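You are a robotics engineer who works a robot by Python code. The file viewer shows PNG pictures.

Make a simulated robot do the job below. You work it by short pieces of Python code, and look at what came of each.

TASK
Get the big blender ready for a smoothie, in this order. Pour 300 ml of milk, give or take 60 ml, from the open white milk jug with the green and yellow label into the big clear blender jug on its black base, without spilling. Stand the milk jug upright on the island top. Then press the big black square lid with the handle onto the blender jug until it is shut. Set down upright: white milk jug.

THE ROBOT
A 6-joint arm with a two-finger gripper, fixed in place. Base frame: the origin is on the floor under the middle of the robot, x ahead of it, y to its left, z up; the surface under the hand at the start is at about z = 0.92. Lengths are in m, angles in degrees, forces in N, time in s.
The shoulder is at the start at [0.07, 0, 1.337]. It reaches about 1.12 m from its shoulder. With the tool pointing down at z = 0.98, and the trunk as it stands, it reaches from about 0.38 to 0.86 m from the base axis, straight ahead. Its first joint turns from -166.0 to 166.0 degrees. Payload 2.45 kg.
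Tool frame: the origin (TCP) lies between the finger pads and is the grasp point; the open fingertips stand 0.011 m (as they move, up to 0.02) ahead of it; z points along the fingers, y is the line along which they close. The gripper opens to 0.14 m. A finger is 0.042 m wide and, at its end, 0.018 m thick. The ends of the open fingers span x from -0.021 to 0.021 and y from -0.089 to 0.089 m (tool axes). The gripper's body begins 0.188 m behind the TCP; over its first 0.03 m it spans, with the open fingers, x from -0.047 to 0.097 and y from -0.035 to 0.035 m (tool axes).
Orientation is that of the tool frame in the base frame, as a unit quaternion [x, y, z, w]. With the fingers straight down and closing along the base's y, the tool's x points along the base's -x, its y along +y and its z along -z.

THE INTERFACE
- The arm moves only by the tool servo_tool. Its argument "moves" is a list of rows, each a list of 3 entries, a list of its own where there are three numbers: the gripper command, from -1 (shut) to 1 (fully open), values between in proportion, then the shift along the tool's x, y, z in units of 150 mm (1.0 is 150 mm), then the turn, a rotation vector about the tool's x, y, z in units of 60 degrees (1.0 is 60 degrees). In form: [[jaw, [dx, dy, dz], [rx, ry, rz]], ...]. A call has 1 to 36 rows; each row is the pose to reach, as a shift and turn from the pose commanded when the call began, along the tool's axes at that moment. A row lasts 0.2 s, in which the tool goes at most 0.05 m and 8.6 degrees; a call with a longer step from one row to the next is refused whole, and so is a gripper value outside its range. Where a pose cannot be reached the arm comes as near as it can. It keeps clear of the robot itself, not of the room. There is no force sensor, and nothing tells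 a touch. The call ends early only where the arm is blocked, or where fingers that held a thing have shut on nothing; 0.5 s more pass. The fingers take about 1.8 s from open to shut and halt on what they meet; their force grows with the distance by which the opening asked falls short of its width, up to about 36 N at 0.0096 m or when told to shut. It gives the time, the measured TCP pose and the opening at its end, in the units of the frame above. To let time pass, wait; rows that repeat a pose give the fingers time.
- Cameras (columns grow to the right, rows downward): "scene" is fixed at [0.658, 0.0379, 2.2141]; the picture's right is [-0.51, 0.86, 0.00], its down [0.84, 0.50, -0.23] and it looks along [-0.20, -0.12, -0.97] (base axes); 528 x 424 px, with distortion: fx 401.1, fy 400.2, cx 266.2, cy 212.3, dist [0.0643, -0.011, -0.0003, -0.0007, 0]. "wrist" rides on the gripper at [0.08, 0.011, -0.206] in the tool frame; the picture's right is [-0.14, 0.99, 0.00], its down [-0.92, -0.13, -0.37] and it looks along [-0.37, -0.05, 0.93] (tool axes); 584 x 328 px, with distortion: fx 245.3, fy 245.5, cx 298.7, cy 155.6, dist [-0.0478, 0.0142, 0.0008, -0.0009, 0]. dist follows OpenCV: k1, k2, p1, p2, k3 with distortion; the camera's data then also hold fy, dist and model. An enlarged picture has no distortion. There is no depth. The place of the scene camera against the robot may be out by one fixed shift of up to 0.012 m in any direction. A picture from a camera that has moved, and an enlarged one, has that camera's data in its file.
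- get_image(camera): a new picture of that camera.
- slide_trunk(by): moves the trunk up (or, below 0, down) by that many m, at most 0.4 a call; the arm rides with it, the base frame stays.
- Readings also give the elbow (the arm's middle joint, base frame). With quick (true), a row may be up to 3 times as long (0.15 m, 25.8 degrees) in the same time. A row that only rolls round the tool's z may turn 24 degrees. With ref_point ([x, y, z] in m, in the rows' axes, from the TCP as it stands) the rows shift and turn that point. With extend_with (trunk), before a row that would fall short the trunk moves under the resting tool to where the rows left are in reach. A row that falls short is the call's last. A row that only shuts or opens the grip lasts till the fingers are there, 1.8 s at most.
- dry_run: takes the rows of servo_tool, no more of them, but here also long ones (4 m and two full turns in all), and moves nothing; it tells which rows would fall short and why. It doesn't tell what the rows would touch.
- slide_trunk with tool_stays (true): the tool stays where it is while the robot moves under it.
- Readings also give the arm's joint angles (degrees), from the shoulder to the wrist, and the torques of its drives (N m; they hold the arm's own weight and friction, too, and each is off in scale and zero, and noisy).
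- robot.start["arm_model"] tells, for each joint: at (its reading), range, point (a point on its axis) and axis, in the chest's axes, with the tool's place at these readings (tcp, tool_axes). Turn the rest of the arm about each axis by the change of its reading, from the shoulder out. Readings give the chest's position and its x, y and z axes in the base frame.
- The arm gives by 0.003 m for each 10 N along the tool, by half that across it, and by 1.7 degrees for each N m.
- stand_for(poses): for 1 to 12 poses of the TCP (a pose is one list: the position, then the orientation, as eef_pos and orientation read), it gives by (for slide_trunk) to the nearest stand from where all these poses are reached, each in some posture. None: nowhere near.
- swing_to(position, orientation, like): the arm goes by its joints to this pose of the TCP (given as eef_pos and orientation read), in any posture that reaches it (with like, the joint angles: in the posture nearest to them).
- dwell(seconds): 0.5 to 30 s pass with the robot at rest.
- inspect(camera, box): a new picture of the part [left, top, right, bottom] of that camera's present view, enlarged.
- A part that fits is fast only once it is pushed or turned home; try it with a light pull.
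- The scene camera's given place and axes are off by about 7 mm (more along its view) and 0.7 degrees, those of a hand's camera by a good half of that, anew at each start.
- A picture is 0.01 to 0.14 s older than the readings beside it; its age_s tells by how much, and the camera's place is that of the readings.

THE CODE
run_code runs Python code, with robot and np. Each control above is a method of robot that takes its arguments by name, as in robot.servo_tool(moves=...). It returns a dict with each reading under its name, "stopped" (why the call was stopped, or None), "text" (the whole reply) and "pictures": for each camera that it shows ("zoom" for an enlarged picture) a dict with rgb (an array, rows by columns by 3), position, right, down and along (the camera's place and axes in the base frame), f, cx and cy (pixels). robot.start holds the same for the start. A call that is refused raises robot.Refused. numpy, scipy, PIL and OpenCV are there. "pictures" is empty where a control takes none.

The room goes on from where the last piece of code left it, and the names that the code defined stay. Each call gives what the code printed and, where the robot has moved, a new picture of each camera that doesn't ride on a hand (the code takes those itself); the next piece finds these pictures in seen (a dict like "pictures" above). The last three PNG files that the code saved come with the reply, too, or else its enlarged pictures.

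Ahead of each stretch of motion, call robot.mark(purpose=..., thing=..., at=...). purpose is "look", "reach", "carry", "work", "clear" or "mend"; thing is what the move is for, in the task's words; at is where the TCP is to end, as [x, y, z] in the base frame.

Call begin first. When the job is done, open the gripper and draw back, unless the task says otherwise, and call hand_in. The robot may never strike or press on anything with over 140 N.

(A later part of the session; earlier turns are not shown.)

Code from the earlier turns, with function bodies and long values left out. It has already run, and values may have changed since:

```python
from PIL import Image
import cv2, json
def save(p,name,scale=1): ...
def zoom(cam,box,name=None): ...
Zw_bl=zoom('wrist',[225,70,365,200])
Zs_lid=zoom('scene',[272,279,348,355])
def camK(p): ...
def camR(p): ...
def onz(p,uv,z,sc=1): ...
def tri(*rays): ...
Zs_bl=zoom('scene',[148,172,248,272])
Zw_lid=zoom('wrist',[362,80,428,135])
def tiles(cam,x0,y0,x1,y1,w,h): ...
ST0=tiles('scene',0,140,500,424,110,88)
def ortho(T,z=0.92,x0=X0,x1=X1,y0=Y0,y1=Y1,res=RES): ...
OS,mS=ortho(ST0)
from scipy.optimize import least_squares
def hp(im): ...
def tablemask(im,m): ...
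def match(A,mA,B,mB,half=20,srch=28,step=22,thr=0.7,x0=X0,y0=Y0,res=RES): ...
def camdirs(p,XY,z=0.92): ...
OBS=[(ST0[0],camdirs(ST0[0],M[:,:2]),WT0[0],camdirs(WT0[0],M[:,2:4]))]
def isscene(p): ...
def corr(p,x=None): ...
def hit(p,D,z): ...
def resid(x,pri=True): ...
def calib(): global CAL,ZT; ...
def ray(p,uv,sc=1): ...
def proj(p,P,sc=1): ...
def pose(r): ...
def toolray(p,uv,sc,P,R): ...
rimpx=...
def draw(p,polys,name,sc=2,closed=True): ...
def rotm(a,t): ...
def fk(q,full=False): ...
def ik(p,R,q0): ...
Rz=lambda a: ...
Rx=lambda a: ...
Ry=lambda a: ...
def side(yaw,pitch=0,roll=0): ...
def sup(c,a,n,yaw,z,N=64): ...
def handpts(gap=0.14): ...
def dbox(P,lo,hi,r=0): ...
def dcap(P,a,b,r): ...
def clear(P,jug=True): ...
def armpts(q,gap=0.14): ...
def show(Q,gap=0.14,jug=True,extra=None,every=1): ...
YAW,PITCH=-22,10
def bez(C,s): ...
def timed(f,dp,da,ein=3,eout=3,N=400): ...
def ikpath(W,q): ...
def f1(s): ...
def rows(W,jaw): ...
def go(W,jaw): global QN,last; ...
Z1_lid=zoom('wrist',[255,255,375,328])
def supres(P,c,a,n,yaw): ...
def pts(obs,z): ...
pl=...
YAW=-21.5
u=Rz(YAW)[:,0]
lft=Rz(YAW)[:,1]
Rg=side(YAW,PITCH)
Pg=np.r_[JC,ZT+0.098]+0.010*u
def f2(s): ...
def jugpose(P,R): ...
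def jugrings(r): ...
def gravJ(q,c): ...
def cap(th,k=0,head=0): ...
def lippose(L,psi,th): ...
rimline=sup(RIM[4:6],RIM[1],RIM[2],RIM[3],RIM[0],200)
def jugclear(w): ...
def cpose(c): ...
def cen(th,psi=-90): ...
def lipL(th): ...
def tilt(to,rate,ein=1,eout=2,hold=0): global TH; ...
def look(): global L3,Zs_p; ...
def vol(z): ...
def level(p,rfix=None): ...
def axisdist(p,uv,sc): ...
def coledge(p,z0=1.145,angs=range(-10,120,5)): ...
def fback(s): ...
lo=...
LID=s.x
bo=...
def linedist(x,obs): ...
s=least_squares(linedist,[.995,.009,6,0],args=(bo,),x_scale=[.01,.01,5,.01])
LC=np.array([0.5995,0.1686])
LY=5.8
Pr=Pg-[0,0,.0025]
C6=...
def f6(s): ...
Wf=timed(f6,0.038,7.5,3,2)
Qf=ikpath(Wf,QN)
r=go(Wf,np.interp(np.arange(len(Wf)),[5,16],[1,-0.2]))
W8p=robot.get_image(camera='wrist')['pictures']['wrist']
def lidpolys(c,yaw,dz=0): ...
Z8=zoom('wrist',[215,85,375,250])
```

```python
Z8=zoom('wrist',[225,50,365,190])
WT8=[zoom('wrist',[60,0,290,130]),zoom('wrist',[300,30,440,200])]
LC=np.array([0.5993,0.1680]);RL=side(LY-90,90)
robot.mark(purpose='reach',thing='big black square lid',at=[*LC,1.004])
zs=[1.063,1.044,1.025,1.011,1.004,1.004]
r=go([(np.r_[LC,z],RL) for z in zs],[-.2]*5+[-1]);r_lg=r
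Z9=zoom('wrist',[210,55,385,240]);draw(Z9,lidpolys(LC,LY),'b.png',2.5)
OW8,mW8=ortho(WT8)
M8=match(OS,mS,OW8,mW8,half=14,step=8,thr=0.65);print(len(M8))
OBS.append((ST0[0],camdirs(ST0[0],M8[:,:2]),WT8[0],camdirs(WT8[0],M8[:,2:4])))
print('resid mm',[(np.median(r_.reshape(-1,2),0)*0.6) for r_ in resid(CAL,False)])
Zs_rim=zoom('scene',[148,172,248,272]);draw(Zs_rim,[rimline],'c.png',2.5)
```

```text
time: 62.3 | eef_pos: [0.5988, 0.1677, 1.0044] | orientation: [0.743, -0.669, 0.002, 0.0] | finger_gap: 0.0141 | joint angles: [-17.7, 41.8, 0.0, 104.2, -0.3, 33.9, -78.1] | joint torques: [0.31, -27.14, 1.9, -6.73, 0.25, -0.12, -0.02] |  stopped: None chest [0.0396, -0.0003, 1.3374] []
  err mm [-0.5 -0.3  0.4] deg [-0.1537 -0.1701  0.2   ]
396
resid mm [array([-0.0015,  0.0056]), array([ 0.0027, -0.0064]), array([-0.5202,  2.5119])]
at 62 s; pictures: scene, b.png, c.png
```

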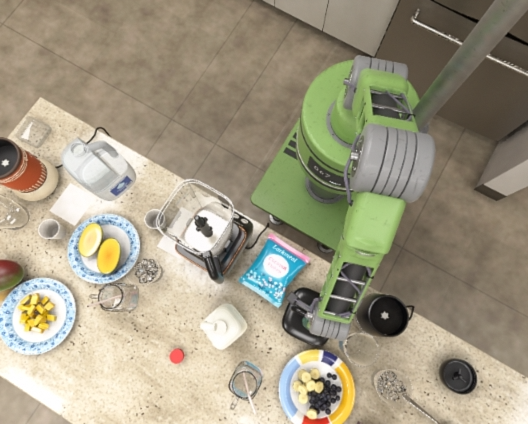

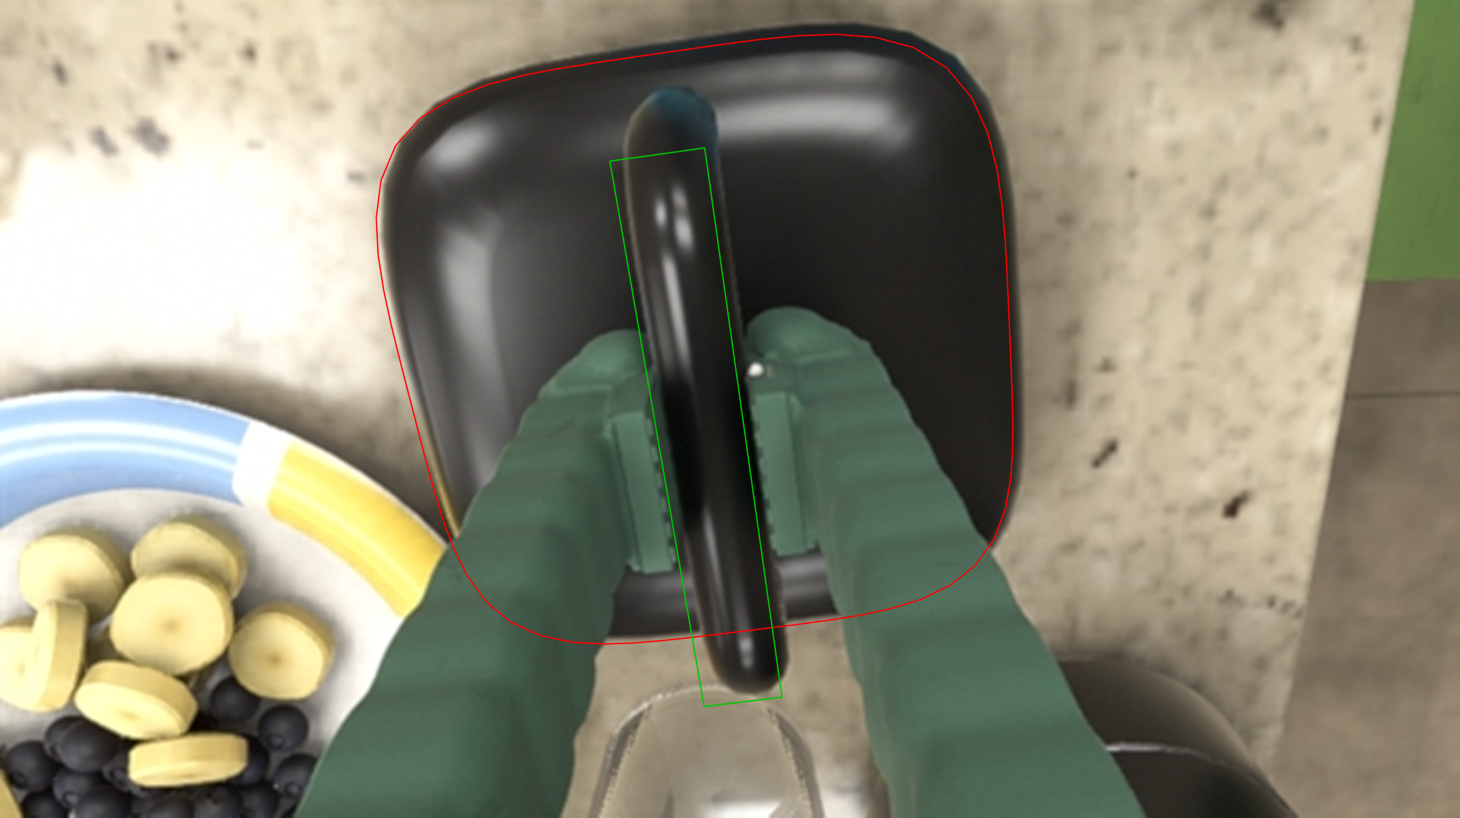

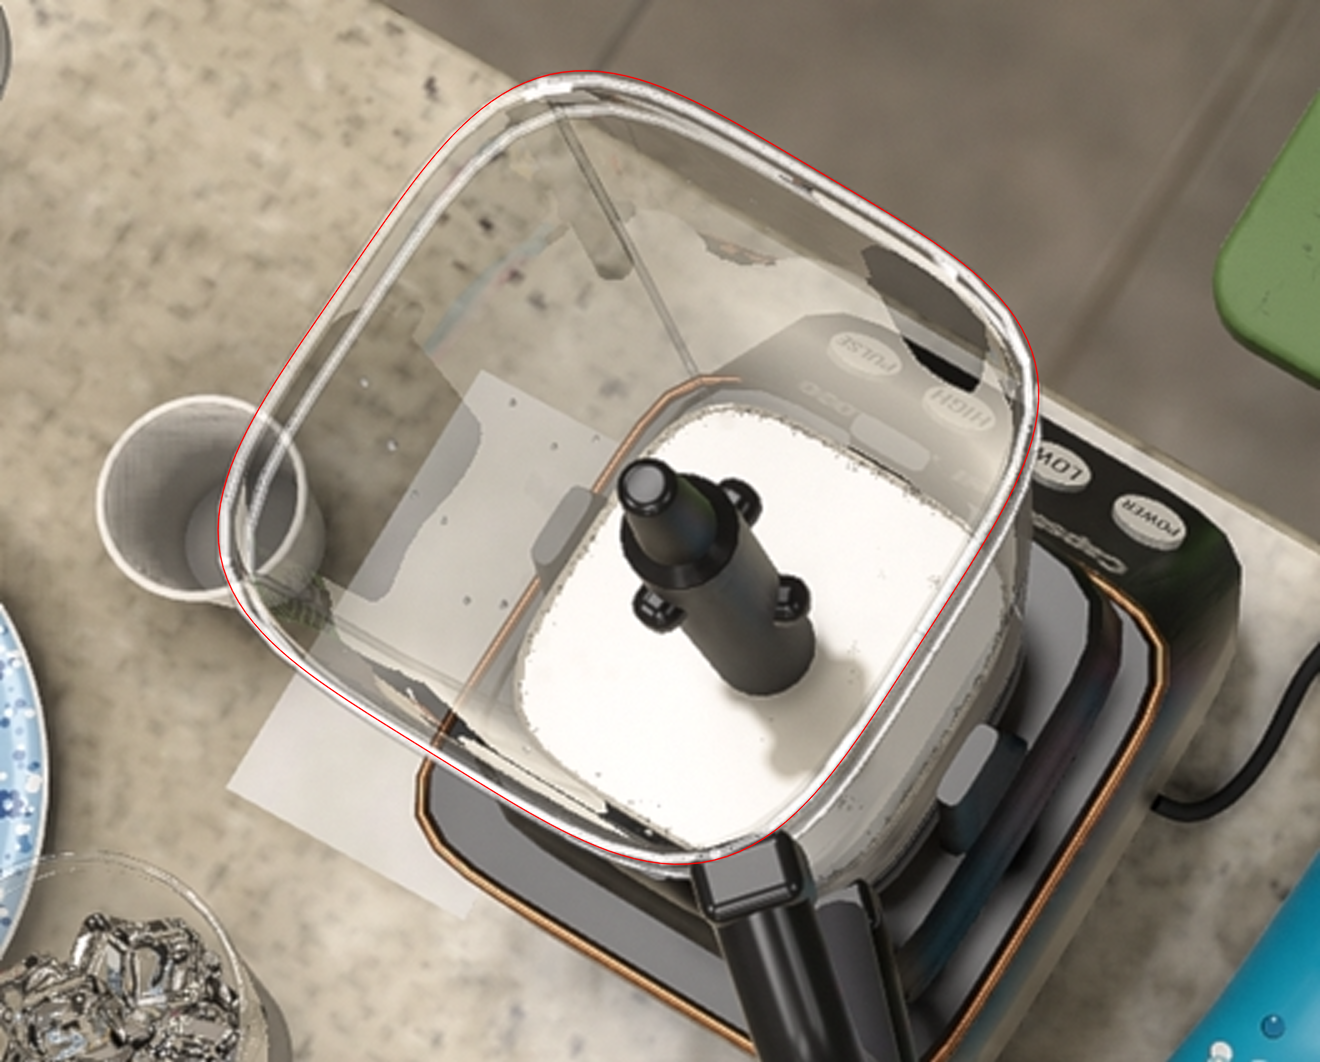

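```python
BY=-0.2;BR=np.array([0.5541,-0.1945])
C7=[[*LC,1.004,LY],[*LC,1.28,LY],[.585,.16,1.57,3],[*BR,1.56,BY],[*BR,1.449,BY]]
def f7(s):
    c=bez(C7,s);return c[:3],side(c[3]-90,90)
Wg=timed(f7,0.045,7,3,4);Qg=ikpath(Wg,QN)
lp=np.concatenate([sup((0,0),.078,4.1,0,h,40) for h in (.04,.06,.083)])
cl=[clear(lp@w[1].T+w[0]) for w in Wg];print(len(Wg),[round(min(c['bl'],c['hd'],c['jug']),3) for c in cl])
assert min(min(c['bl'],c['hd'],c['jug']) for c in cl[:-2])>0.015
robot.mark(purpose='carry',thing='big black square lid',at=[*BR,1.42])
r=go(Wg,-1);r_hov=r
Z10=zoom('wrist',[210,55,385,240]);draw(Z10,[rimline]+lidpolys(BR,BY,1.449-1.004),'b.png',2.5)
Zs10=zoom('scene',[138,165,248,275]);draw(Zs10,[rimline]+lidpolys(BR,BY,1.449-1.004),'c.png',2.5)
```

```text
21 [np.float64(0.098), np.float64(0.098), np.float64(0.098), np.float64(0.097), np.float64(0.096), np.float64(0.093), np.float64(0.089), np.float64(0.088), np.float64(0.105), np.float64(0.119), np.float64(0.098), np.float64(0.079), np.float64(0.071), np.float64(0.063), np.float64(0.066), np.float64(0.071), np.float64(0.065), np.float64(0.051), np.float64(0.033), np.float64(0.017), np.float64(0.008)]
time: 67.0 | eef_pos: [0.5543, -0.196, 1.4494] | orientation: [0.708, -0.706, 0.0, 0.001] | finger_gap: 0.0141 | joint angles: [22.0, 13.8, 0.0, 76.6, -0.1, 89.6, -112.1] | joint torques: [0.35, -20.22, 1.96, -10.79, 0.32, 0.09, 0.0] |  stopped: None chest [0.0398, -0.0004, 1.3374] []
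  err mm [ 0.2 -1.5  0.4] deg [-0.0809  0.0812  0.3621]
at 67 s; pictures: scene, b.png, c.png
```

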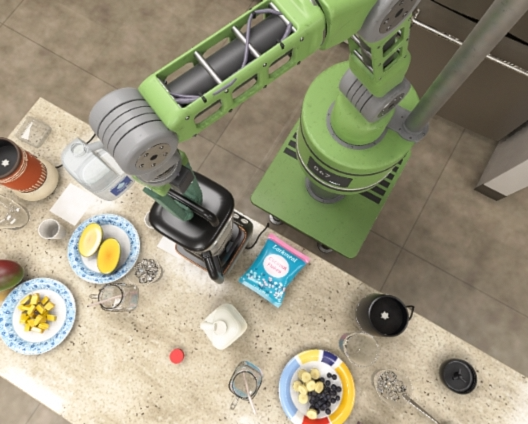

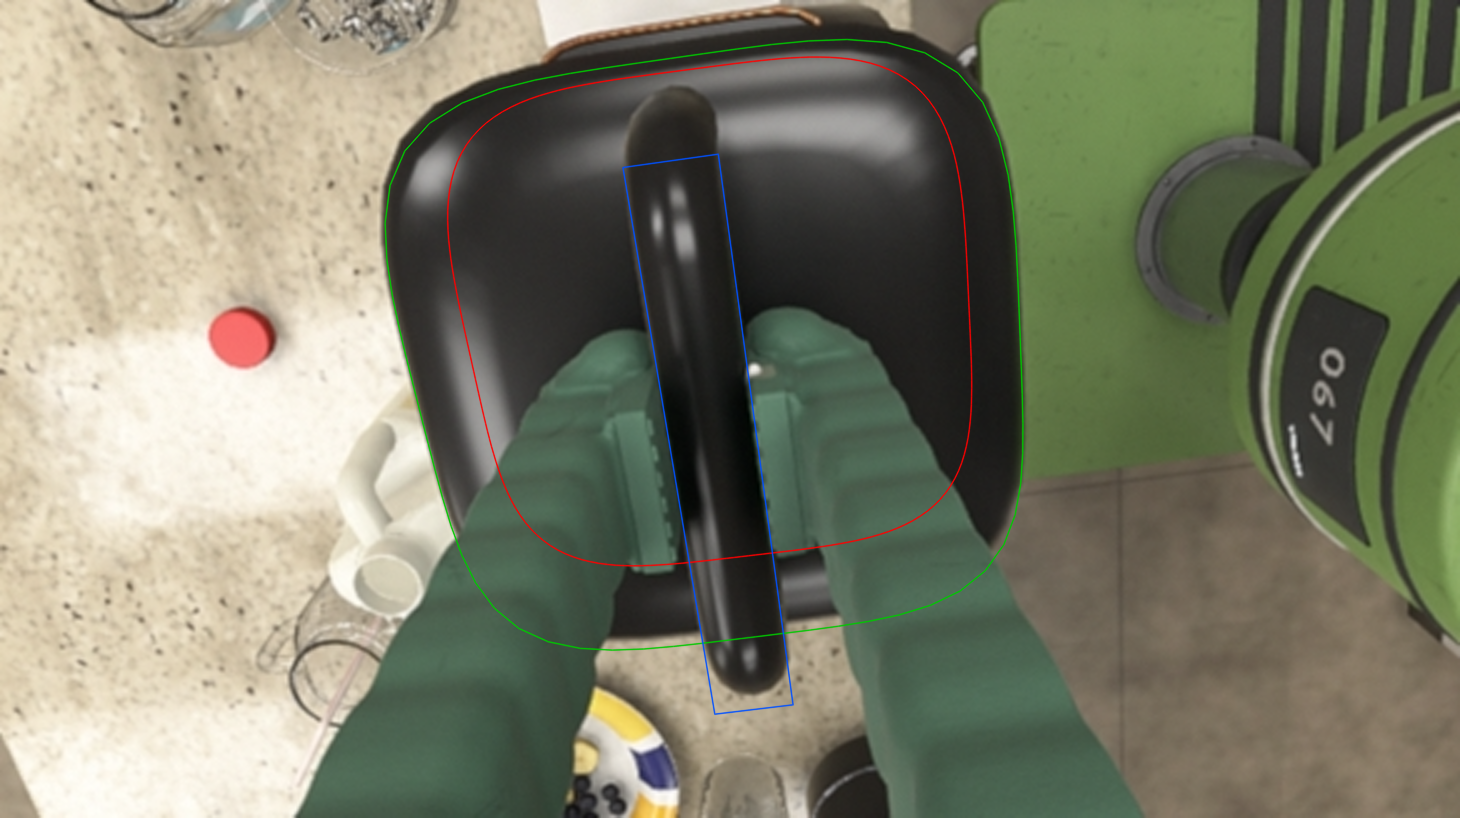

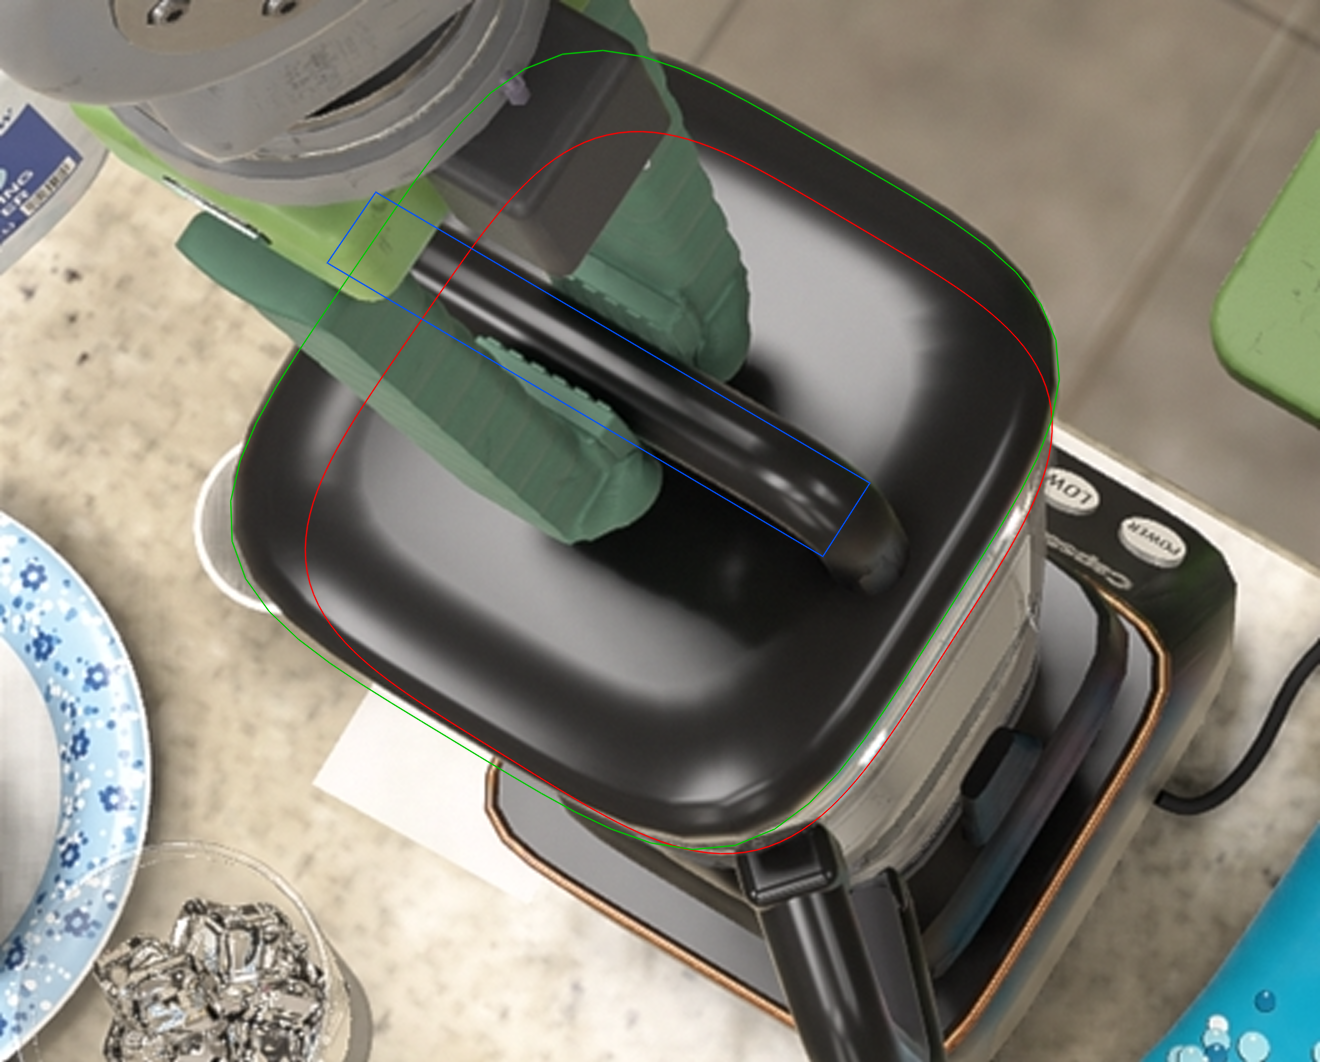

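```python
o=[(Zs10,2.5,[(700,72),(800,122),(900,178),(960,212),(1010,255),(1045,310),(1058,370),(1045,440),(990,545),(930,645),(870,735),(810,800),(690,836),(620,820),(500,755),(380,685),(290,622),(236,540),(243,450),(297,352)])]
for z in (1.386,1.394):
    s=least_squares(lambda x:supres(pts(o,z),x[3:5],x[0],x[1],x[2]),[.075,4,0,.554,-.194],x_scale=[.01,1,5,.01,.01]);print(z,s.x,s.fun.std())
o2=[(Z10,2.5,[(383,230),(390,165),(420,115),(480,80),(600,55),(900,30),(960,58),(1000,125),(1016,220),(1022,400),(1015,510),(400,340),(440,480),(650,637),(820,617)])]
P_,R_=pose(r_hov)
for z in (1.386,1.394):
    s=least_squares(lambda x:supres(pts(o2,z),x[3:5],x[0],x[1],x[2]),[.075,4,0,.554,-.194],x_scale=[.01,1,5,.01,.01]);print('wrist',z,s.x,s.fun.std(),s.x[3:5]-P_[:2])
s=least_squares(lambda x:supres(pts(o+o2,x[5]),x[3:5],x[0],x[1],x[2]),[.075,4,0,.554,-.194,1.39],x_scale=[.01,1,5,.01,.01,.01]);print('both',s.x,s.fun.std())
rp=rimpx+[(1038,430),(1012,495),(960,585),(900,682),(850,755),(810,803)]
s=least_squares(lambda x:supres(pts([(Zs_rim,2.5,rp)],1.3525),x[3:5],x[0],x[1],x[2]),[.075,4,0,.554,-.194],x_scale=[.01,1,5,.01,.01]);print('rim',s.x,s.fun.std())
CAL2=CAL.copy();ZT2=ZT
calib()
print('blade top',tri(ray(Zw_bl,(518,406),2),ray(Zs_bl,(647,486),2.5)))
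s=least_squares(lambda x:supres(pts(o+o2,x[5]),x[3:5],x[0],x[1],x[2]),[.075,4,0,.554,-.194,1.39],x_scale=[.01,1,5,.01,.01,.01]);print('both',s.x,s.fun.std())
CAL=CAL2;ZT=ZT2
```

```text
1.386 [ 0.0774  3.9145  0.626   0.5513 -0.1969] 0.00046028122647980344
1.394 [ 0.0767  3.9145  0.626   0.5523 -0.1947] 0.0004558201281235292
wrist 1.386 [ 0.0786  4.1749 -0.0294  0.5541 -0.1953] 0.00027924093613355093 [-0.0002  0.0007]
wrist 1.394 [ 0.0763  4.1749 -0.0294  0.5538 -0.1977] 0.00027086792500989495 [-0.0005 -0.0017]
both [ 0.0772  4.0137  0.6852  0.5527 -0.1963  1.3905] 0.0009721839203601784
rim [ 0.0725  3.9903 -0.5289  0.5542 -0.194 ] 0.0005145912048248258
scene [ 0.0087 -0.0037  0.007 ] [0.4182 0.0062 0.0284] wrist [0.0038 0.0011 0.004 ] [0.2637 0.5045 0.0762] z 0.920167880583988
sd [0.0005 0.0005 0.0003 0.0004 0.0004 0.0002 0.0002 0.0001 0.0001 0.0001 0.0002 0.0002 0.0002]
[(272, 0.13), (723, 0.09), (396, 0.1)]
blade top (array([ 0.5556, -0.1944,  1.3261]), [0.0004, 0.0004])
both [ 0.077   4.0149  0.6746  0.5531 -0.1953  1.3894] 0.0006063025668460004
at 67 s; pictures: none, as the robot has not moved
```

```python
BT=BR+[0.0020,0.0012];RT=side(BY-0.8-90,90)
robot.mark(purpose='work',thing='press the big black square lid onto the blender jug',at=[*BT,1.414])
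W=[(np.r_[BR+(BT-BR)*.7,1.446],side(BY-.55-90,90))]+[(np.r_[BT,z],RT) for z in (1.442,1.437,1.432,1.427,1.422,1.418,1.414)]
r=go(W,-1)
def force(r):
    g=gravJ(np.array(r['joint angles']),np.zeros(3))/9.81;dt=np.array(r['joint torques'])-np.array(r_hov['joint torques']);print('  push N by j2, j4:',-dt[1]/g[1],-dt[3]/g[3])
force(r)
def lidlook():
    global Z11,Zs11
    Z11=zoom('wrist',[210,55,385,240]);save(Z11,'b.png',2.5)
    Zs11=zoom('scene',[138,165,248,275]);draw(Zs11,[rimline]+lidpolys(BR,BY,last['eef_pos'][2]-1.004-.003),'c.png',2.5)
lidlook()
```

```text
time: 68.7 | eef_pos: [0.5566, -0.1953, 1.4222] | orientation: [-0.702, 0.712, -0.002, 0.0] | finger_gap: 0.0141 | joint angles: [21.7, 13.8, 0.0, 80.7, -0.1, 85.4, -110.9] | joint torques: [0.04, -10.49, 1.94, -4.06, 0.66, -0.1, 0.01] |  stopped: None chest [0.0397, 0.0004, 1.3378] []
  err mm [ 0.5 -2.   8.2] deg [-0.1635 -0.1607  0.1896]
  push N by j2, j4: 18.544748741978957 17.41332455144176
at 69 s; pictures: scene, b.png, c.png
```

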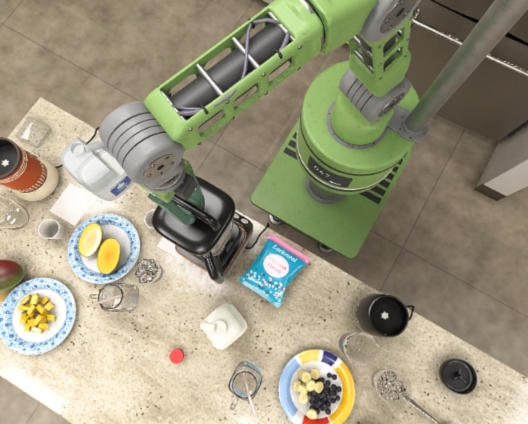

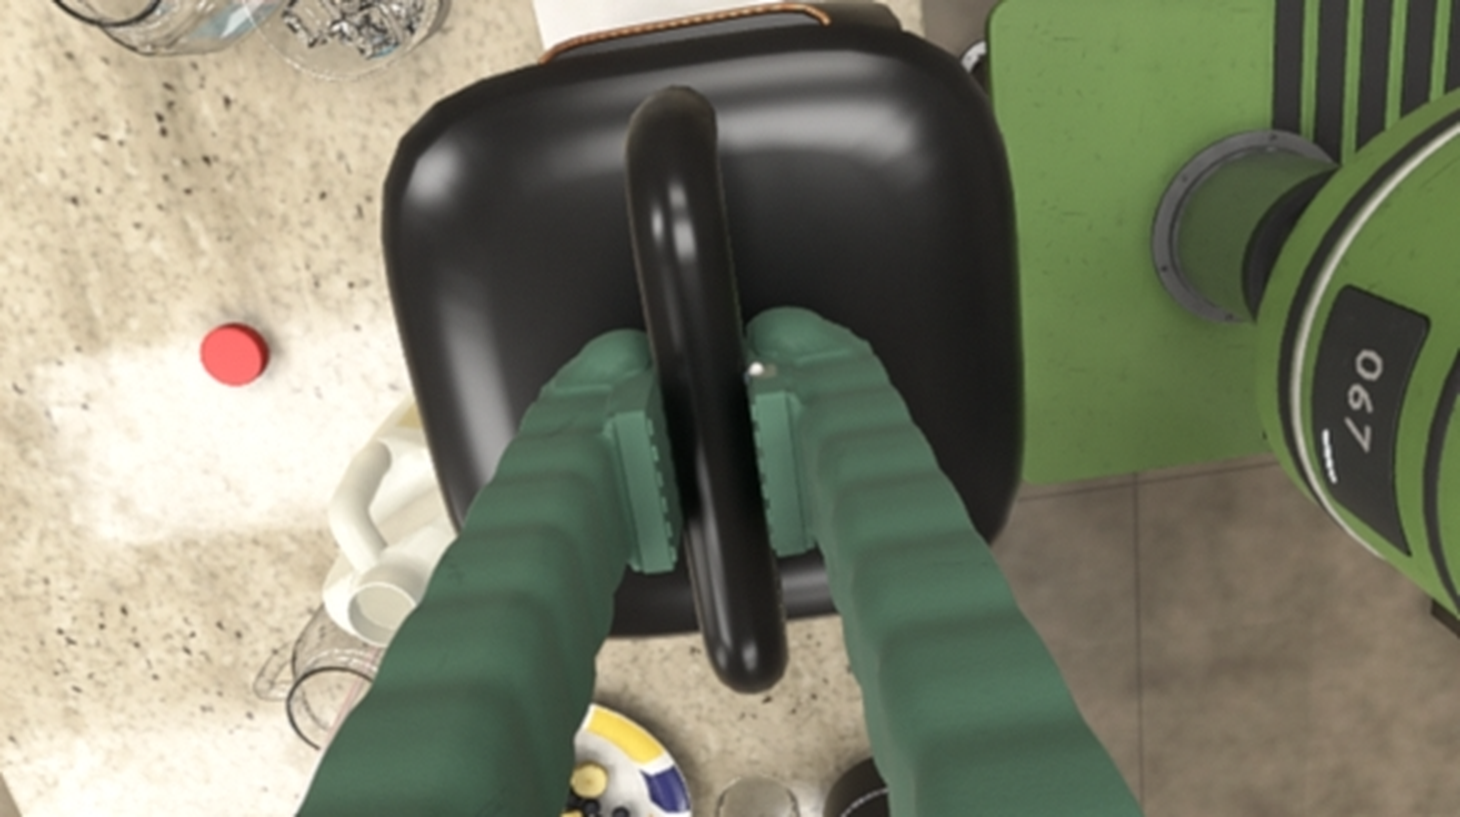

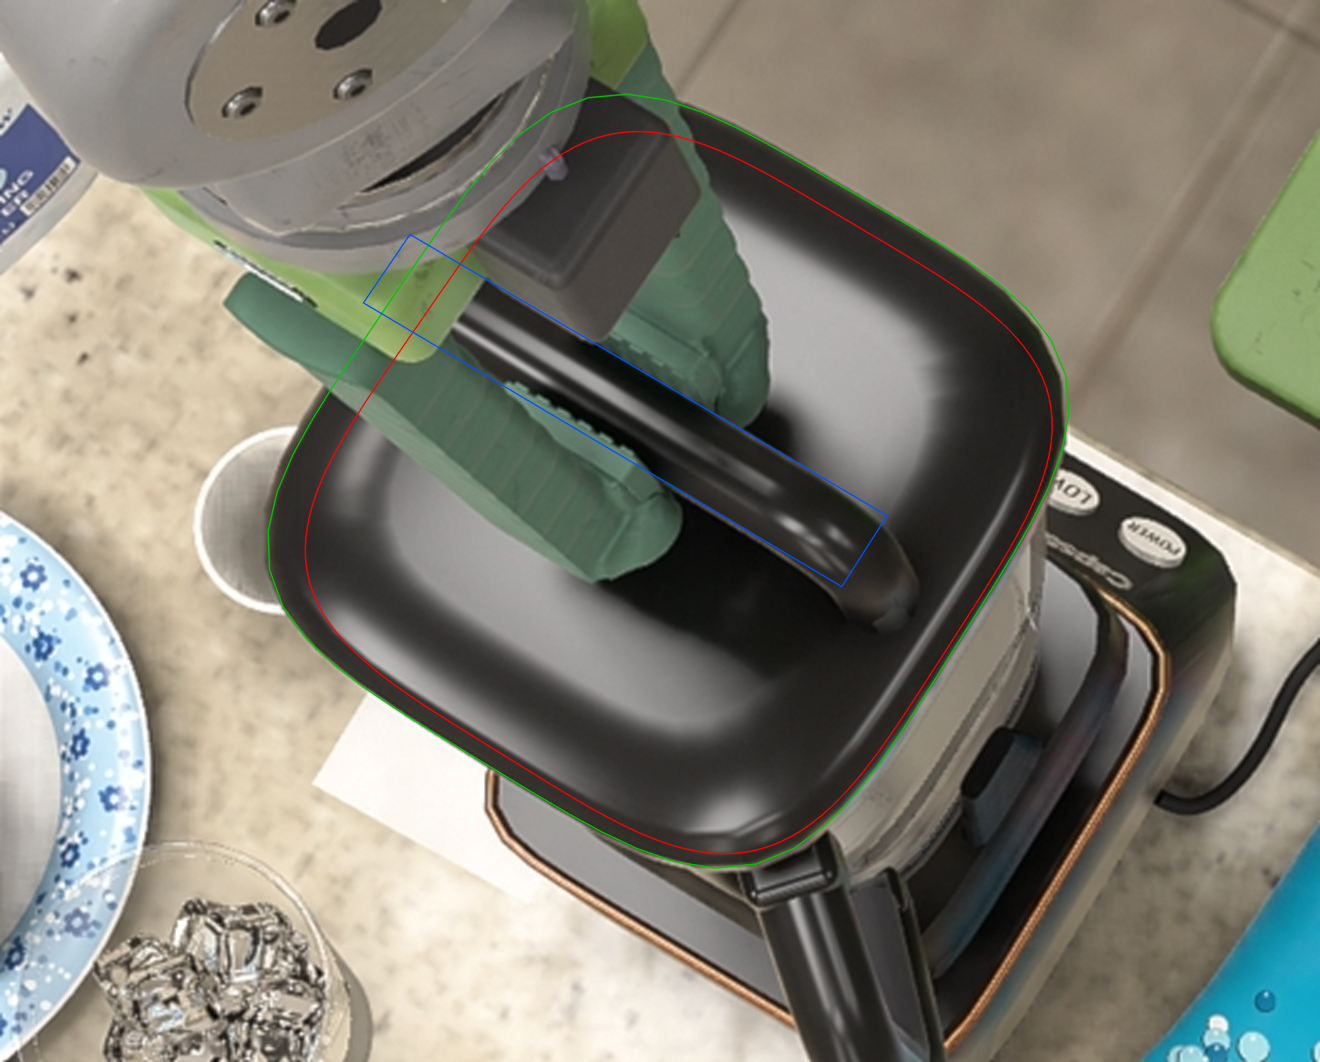

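```python
robot.mark(purpose='work',thing='press the big black square lid onto the blender jug',at=[*BT,1.404])
r=go([(np.r_[BT,z],RT) for z in (1.411,1.408,1.406,1.404)],-1);force(r)
lidlook()
```

```text
time: 69.8 | eef_pos: [0.556, -0.1947, 1.421] | orientation: [-0.703, 0.711, -0.005, 0.004] | finger_gap: 0.0141 | joint angles: [21.9, 13.5, 0.0, 81.2, 0.1, 84.6, -111.1] | joint torques: [-1.84, 0.22, 1.85, 5.65, 0.9, 0.48, 0.06] |  stopped: None chest [0.0369, 0.0002, 1.3379] []
  err mm [-0.1 -1.4 17. ] deg [-0.0874 -0.7286  0.3517]
  push N by j2, j4: 38.859896515790425 42.16809983952408
at 70 s; pictures: scene, b.png, c.png
```

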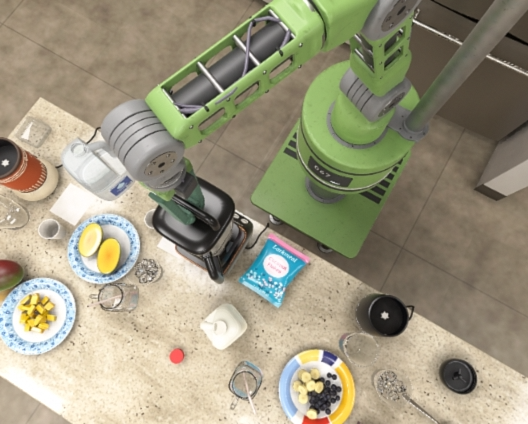

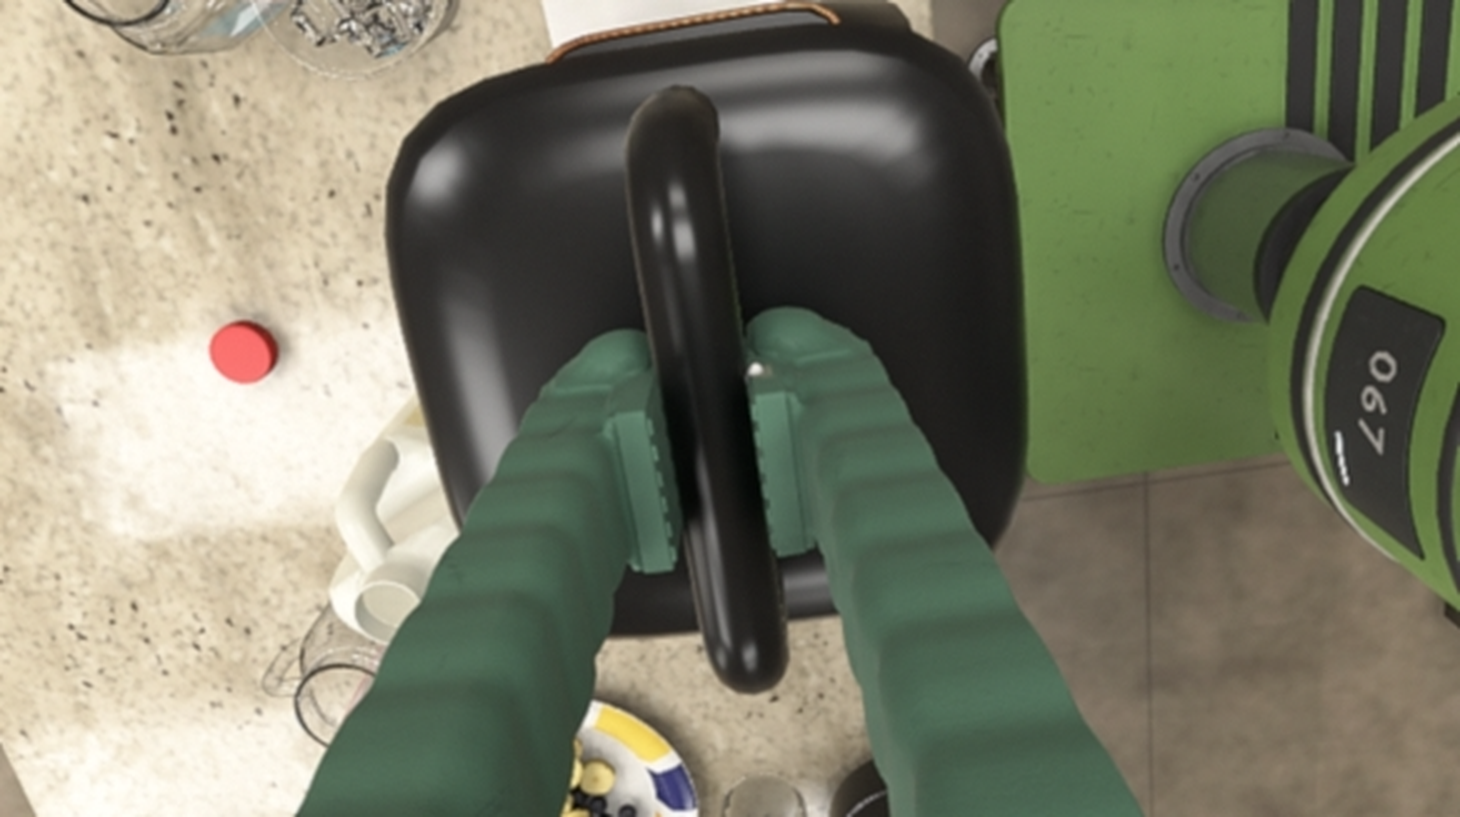

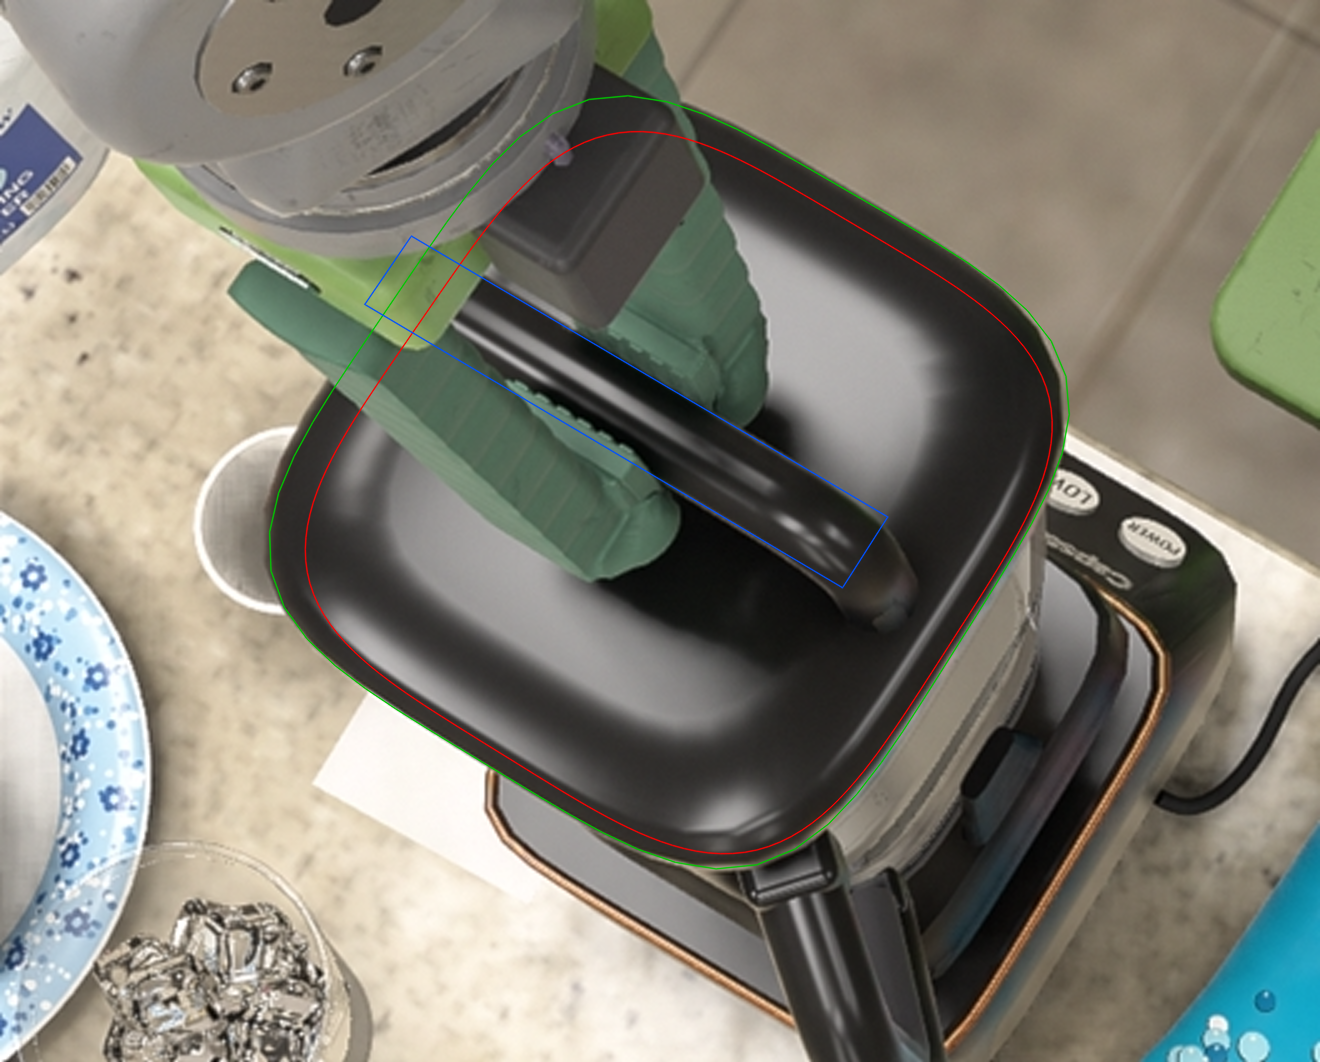

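```python
BOXH=[190,205,250,280]
H0=zoom('scene',BOXH);Z11a=Z11
robot.mark(purpose='work',thing='check the big black square lid with a light pull',at=[*BT,1.426])
r=go([(np.r_[BT,z],RT) for z in (1.410,1.417,1.422,1.4245,1.426)],-1);force(r)
H1=zoom('scene',BOXH)
Image.fromarray(np.concatenate([np.asarray(H0['rgb']),np.asarray(H1['rgb'])],1).astype(np.uint8)).resize((1900,765),Image.LANCZOS).save('a.png')
def shift(A,B,P,h=22):
    a,b=[cv2.cvtColor(np.asarray(p['rgb']).astype(np.uint8),cv2.COLOR_RGB2GRAY) for p in (A,B)]
    uv=proj(A,P).astype(np.float32).reshape(-1,1,2)
    n,_,_=cv2.calcOpticalFlowPyrLK(a,b,uv,None,winSize=(2*h,2*h),maxLevel=1)
    return (n-uv).reshape(-1,2),proj(A,np.array(P)+[0,0,.001])-proj(A,P)
print(shift(H0,H1,[[.554,-.142,1.425],[.61,-.14,1.375],[.64,-.10,1.32]]))
```

```text
time: 71.1 | eef_pos: [0.5589, -0.1943, 1.4216] | orientation: [-0.702, 0.712, 0.0, -0.001] | finger_gap: 0.0141 | joint angles: [21.7, 13.8, 0.0, 80.5, -0.2, 85.7, -110.9] | joint torques: [0.13, -27.32, 1.9, -14.77, 0.2, 0.08, -0.03] |  stopped: None chest [0.0406, -0.0014, 1.3372] []
  err mm [ 2.8 -1.  -4.4] deg [-0.0803  0.0817  0.1896]
  push N by j2, j4: -13.547494100741671 -10.31379386365356
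(array([[-1.4363,  3.941 ],
       [-0.0728,  2.8079],
       [-0.2381,  1.5942]], dtype=float32), array([[-0.3665, -0.6135],
       [-0.4182, -0.403 ],
       [-0.3247, -0.2311]]))
at 71 s; pictures: scene, a.png
```

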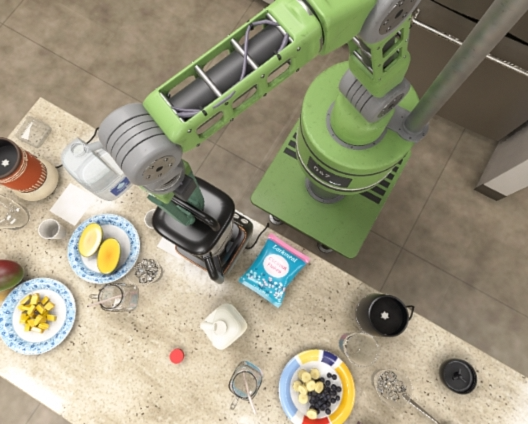

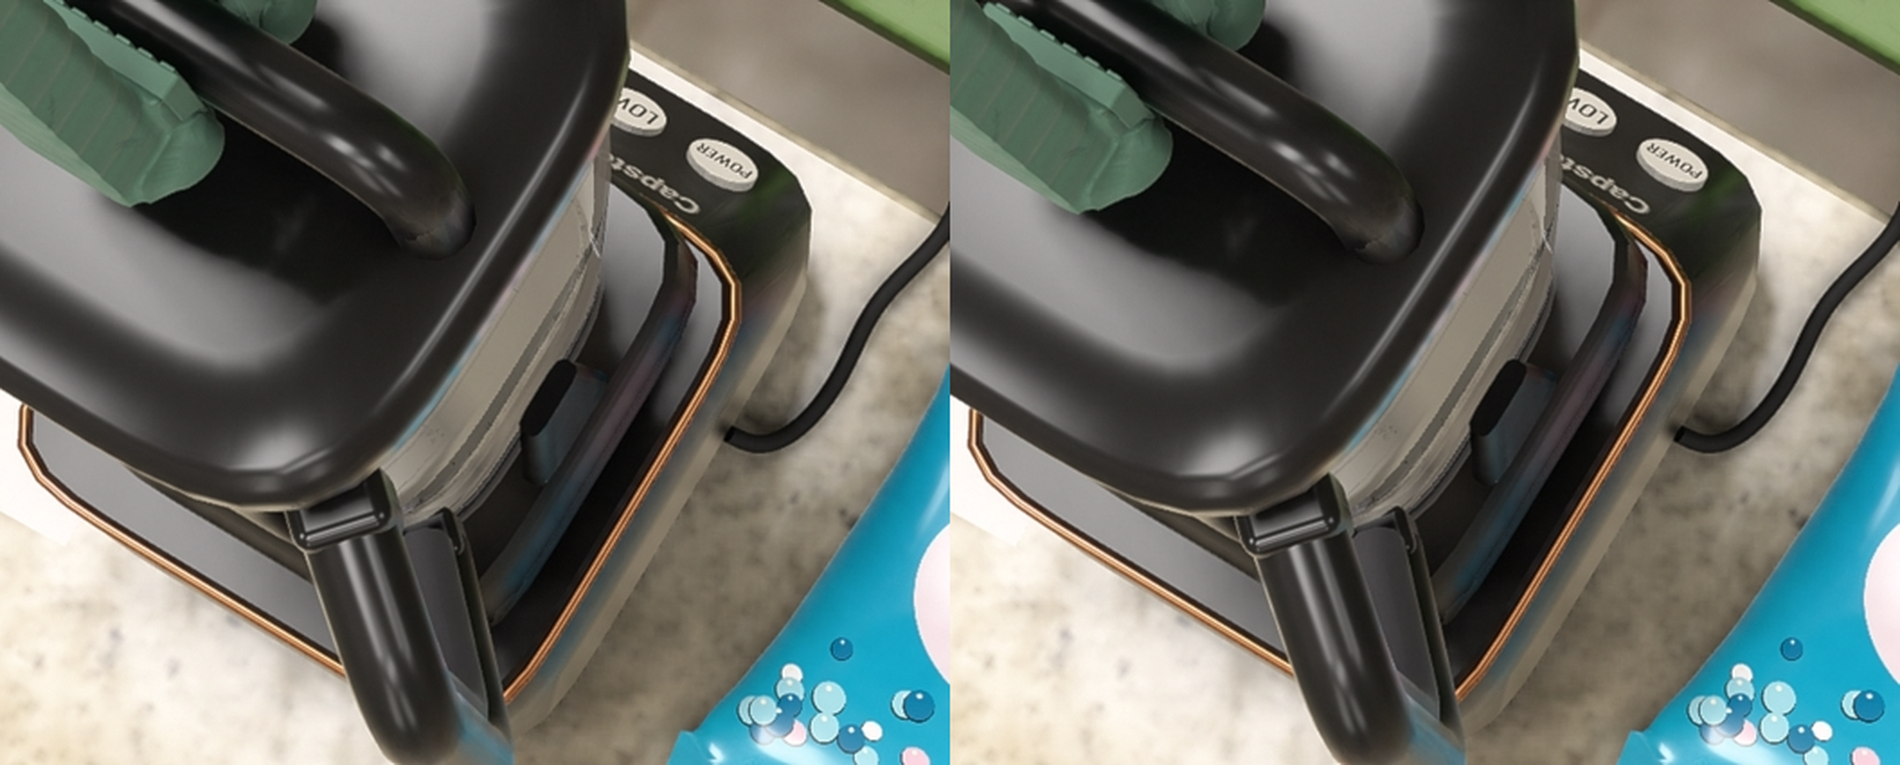

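```python
END=np.array([0.48,-0.30,1.56])
robot.mark(purpose='clear',thing='big black square lid',at=END.tolist())
Pn=np.r_[BT-[.0008,0],1.4205]
C8=[Pn,Pn+[0,0,.10],END]
Wh=timed(lambda s:(bez(C8,s),RT),0.035,7,2,2)
W=[(Pn,RT),(Pn,RT)]+Wh
ikpath(W,QN)
r=go(W,[-1,-0.25]+list(np.linspace(-0.1,1,len(Wh))))
W12=robot.get_image(camera='wrist')['pictures']['wrist'];save(W12,'a.png',2)
S1=robot.get_image(camera='scene')['pictures']['scene'];save(S1,'b.png',2.5)
Zs12=zoom('scene',[138,165,258,300]);draw(Zs12,[rimline],'c.png',2.5)
```

```text
time: 74.2 | eef_pos: [0.4798, -0.3003, 1.5596] | orientation: [-0.7, 0.714, -0.001, 0.001] | finger_gap: 0.1402 | joint angles: [36.4, 16.2, 0.0, 56.1, 0.1, 107.6, -125.1] | joint torques: [-0.21, -19.86, 1.68, -8.42, 0.18, -0.04, 0.08] |  stopped: None chest [0.0404, -0.0009, 1.3373] []
  err mm [-0.2 -0.3 -0.4] deg [-0.0014 -0.1621 -0.1345]
at 74 s; pictures: scene, a.png, b.png, c.png
```

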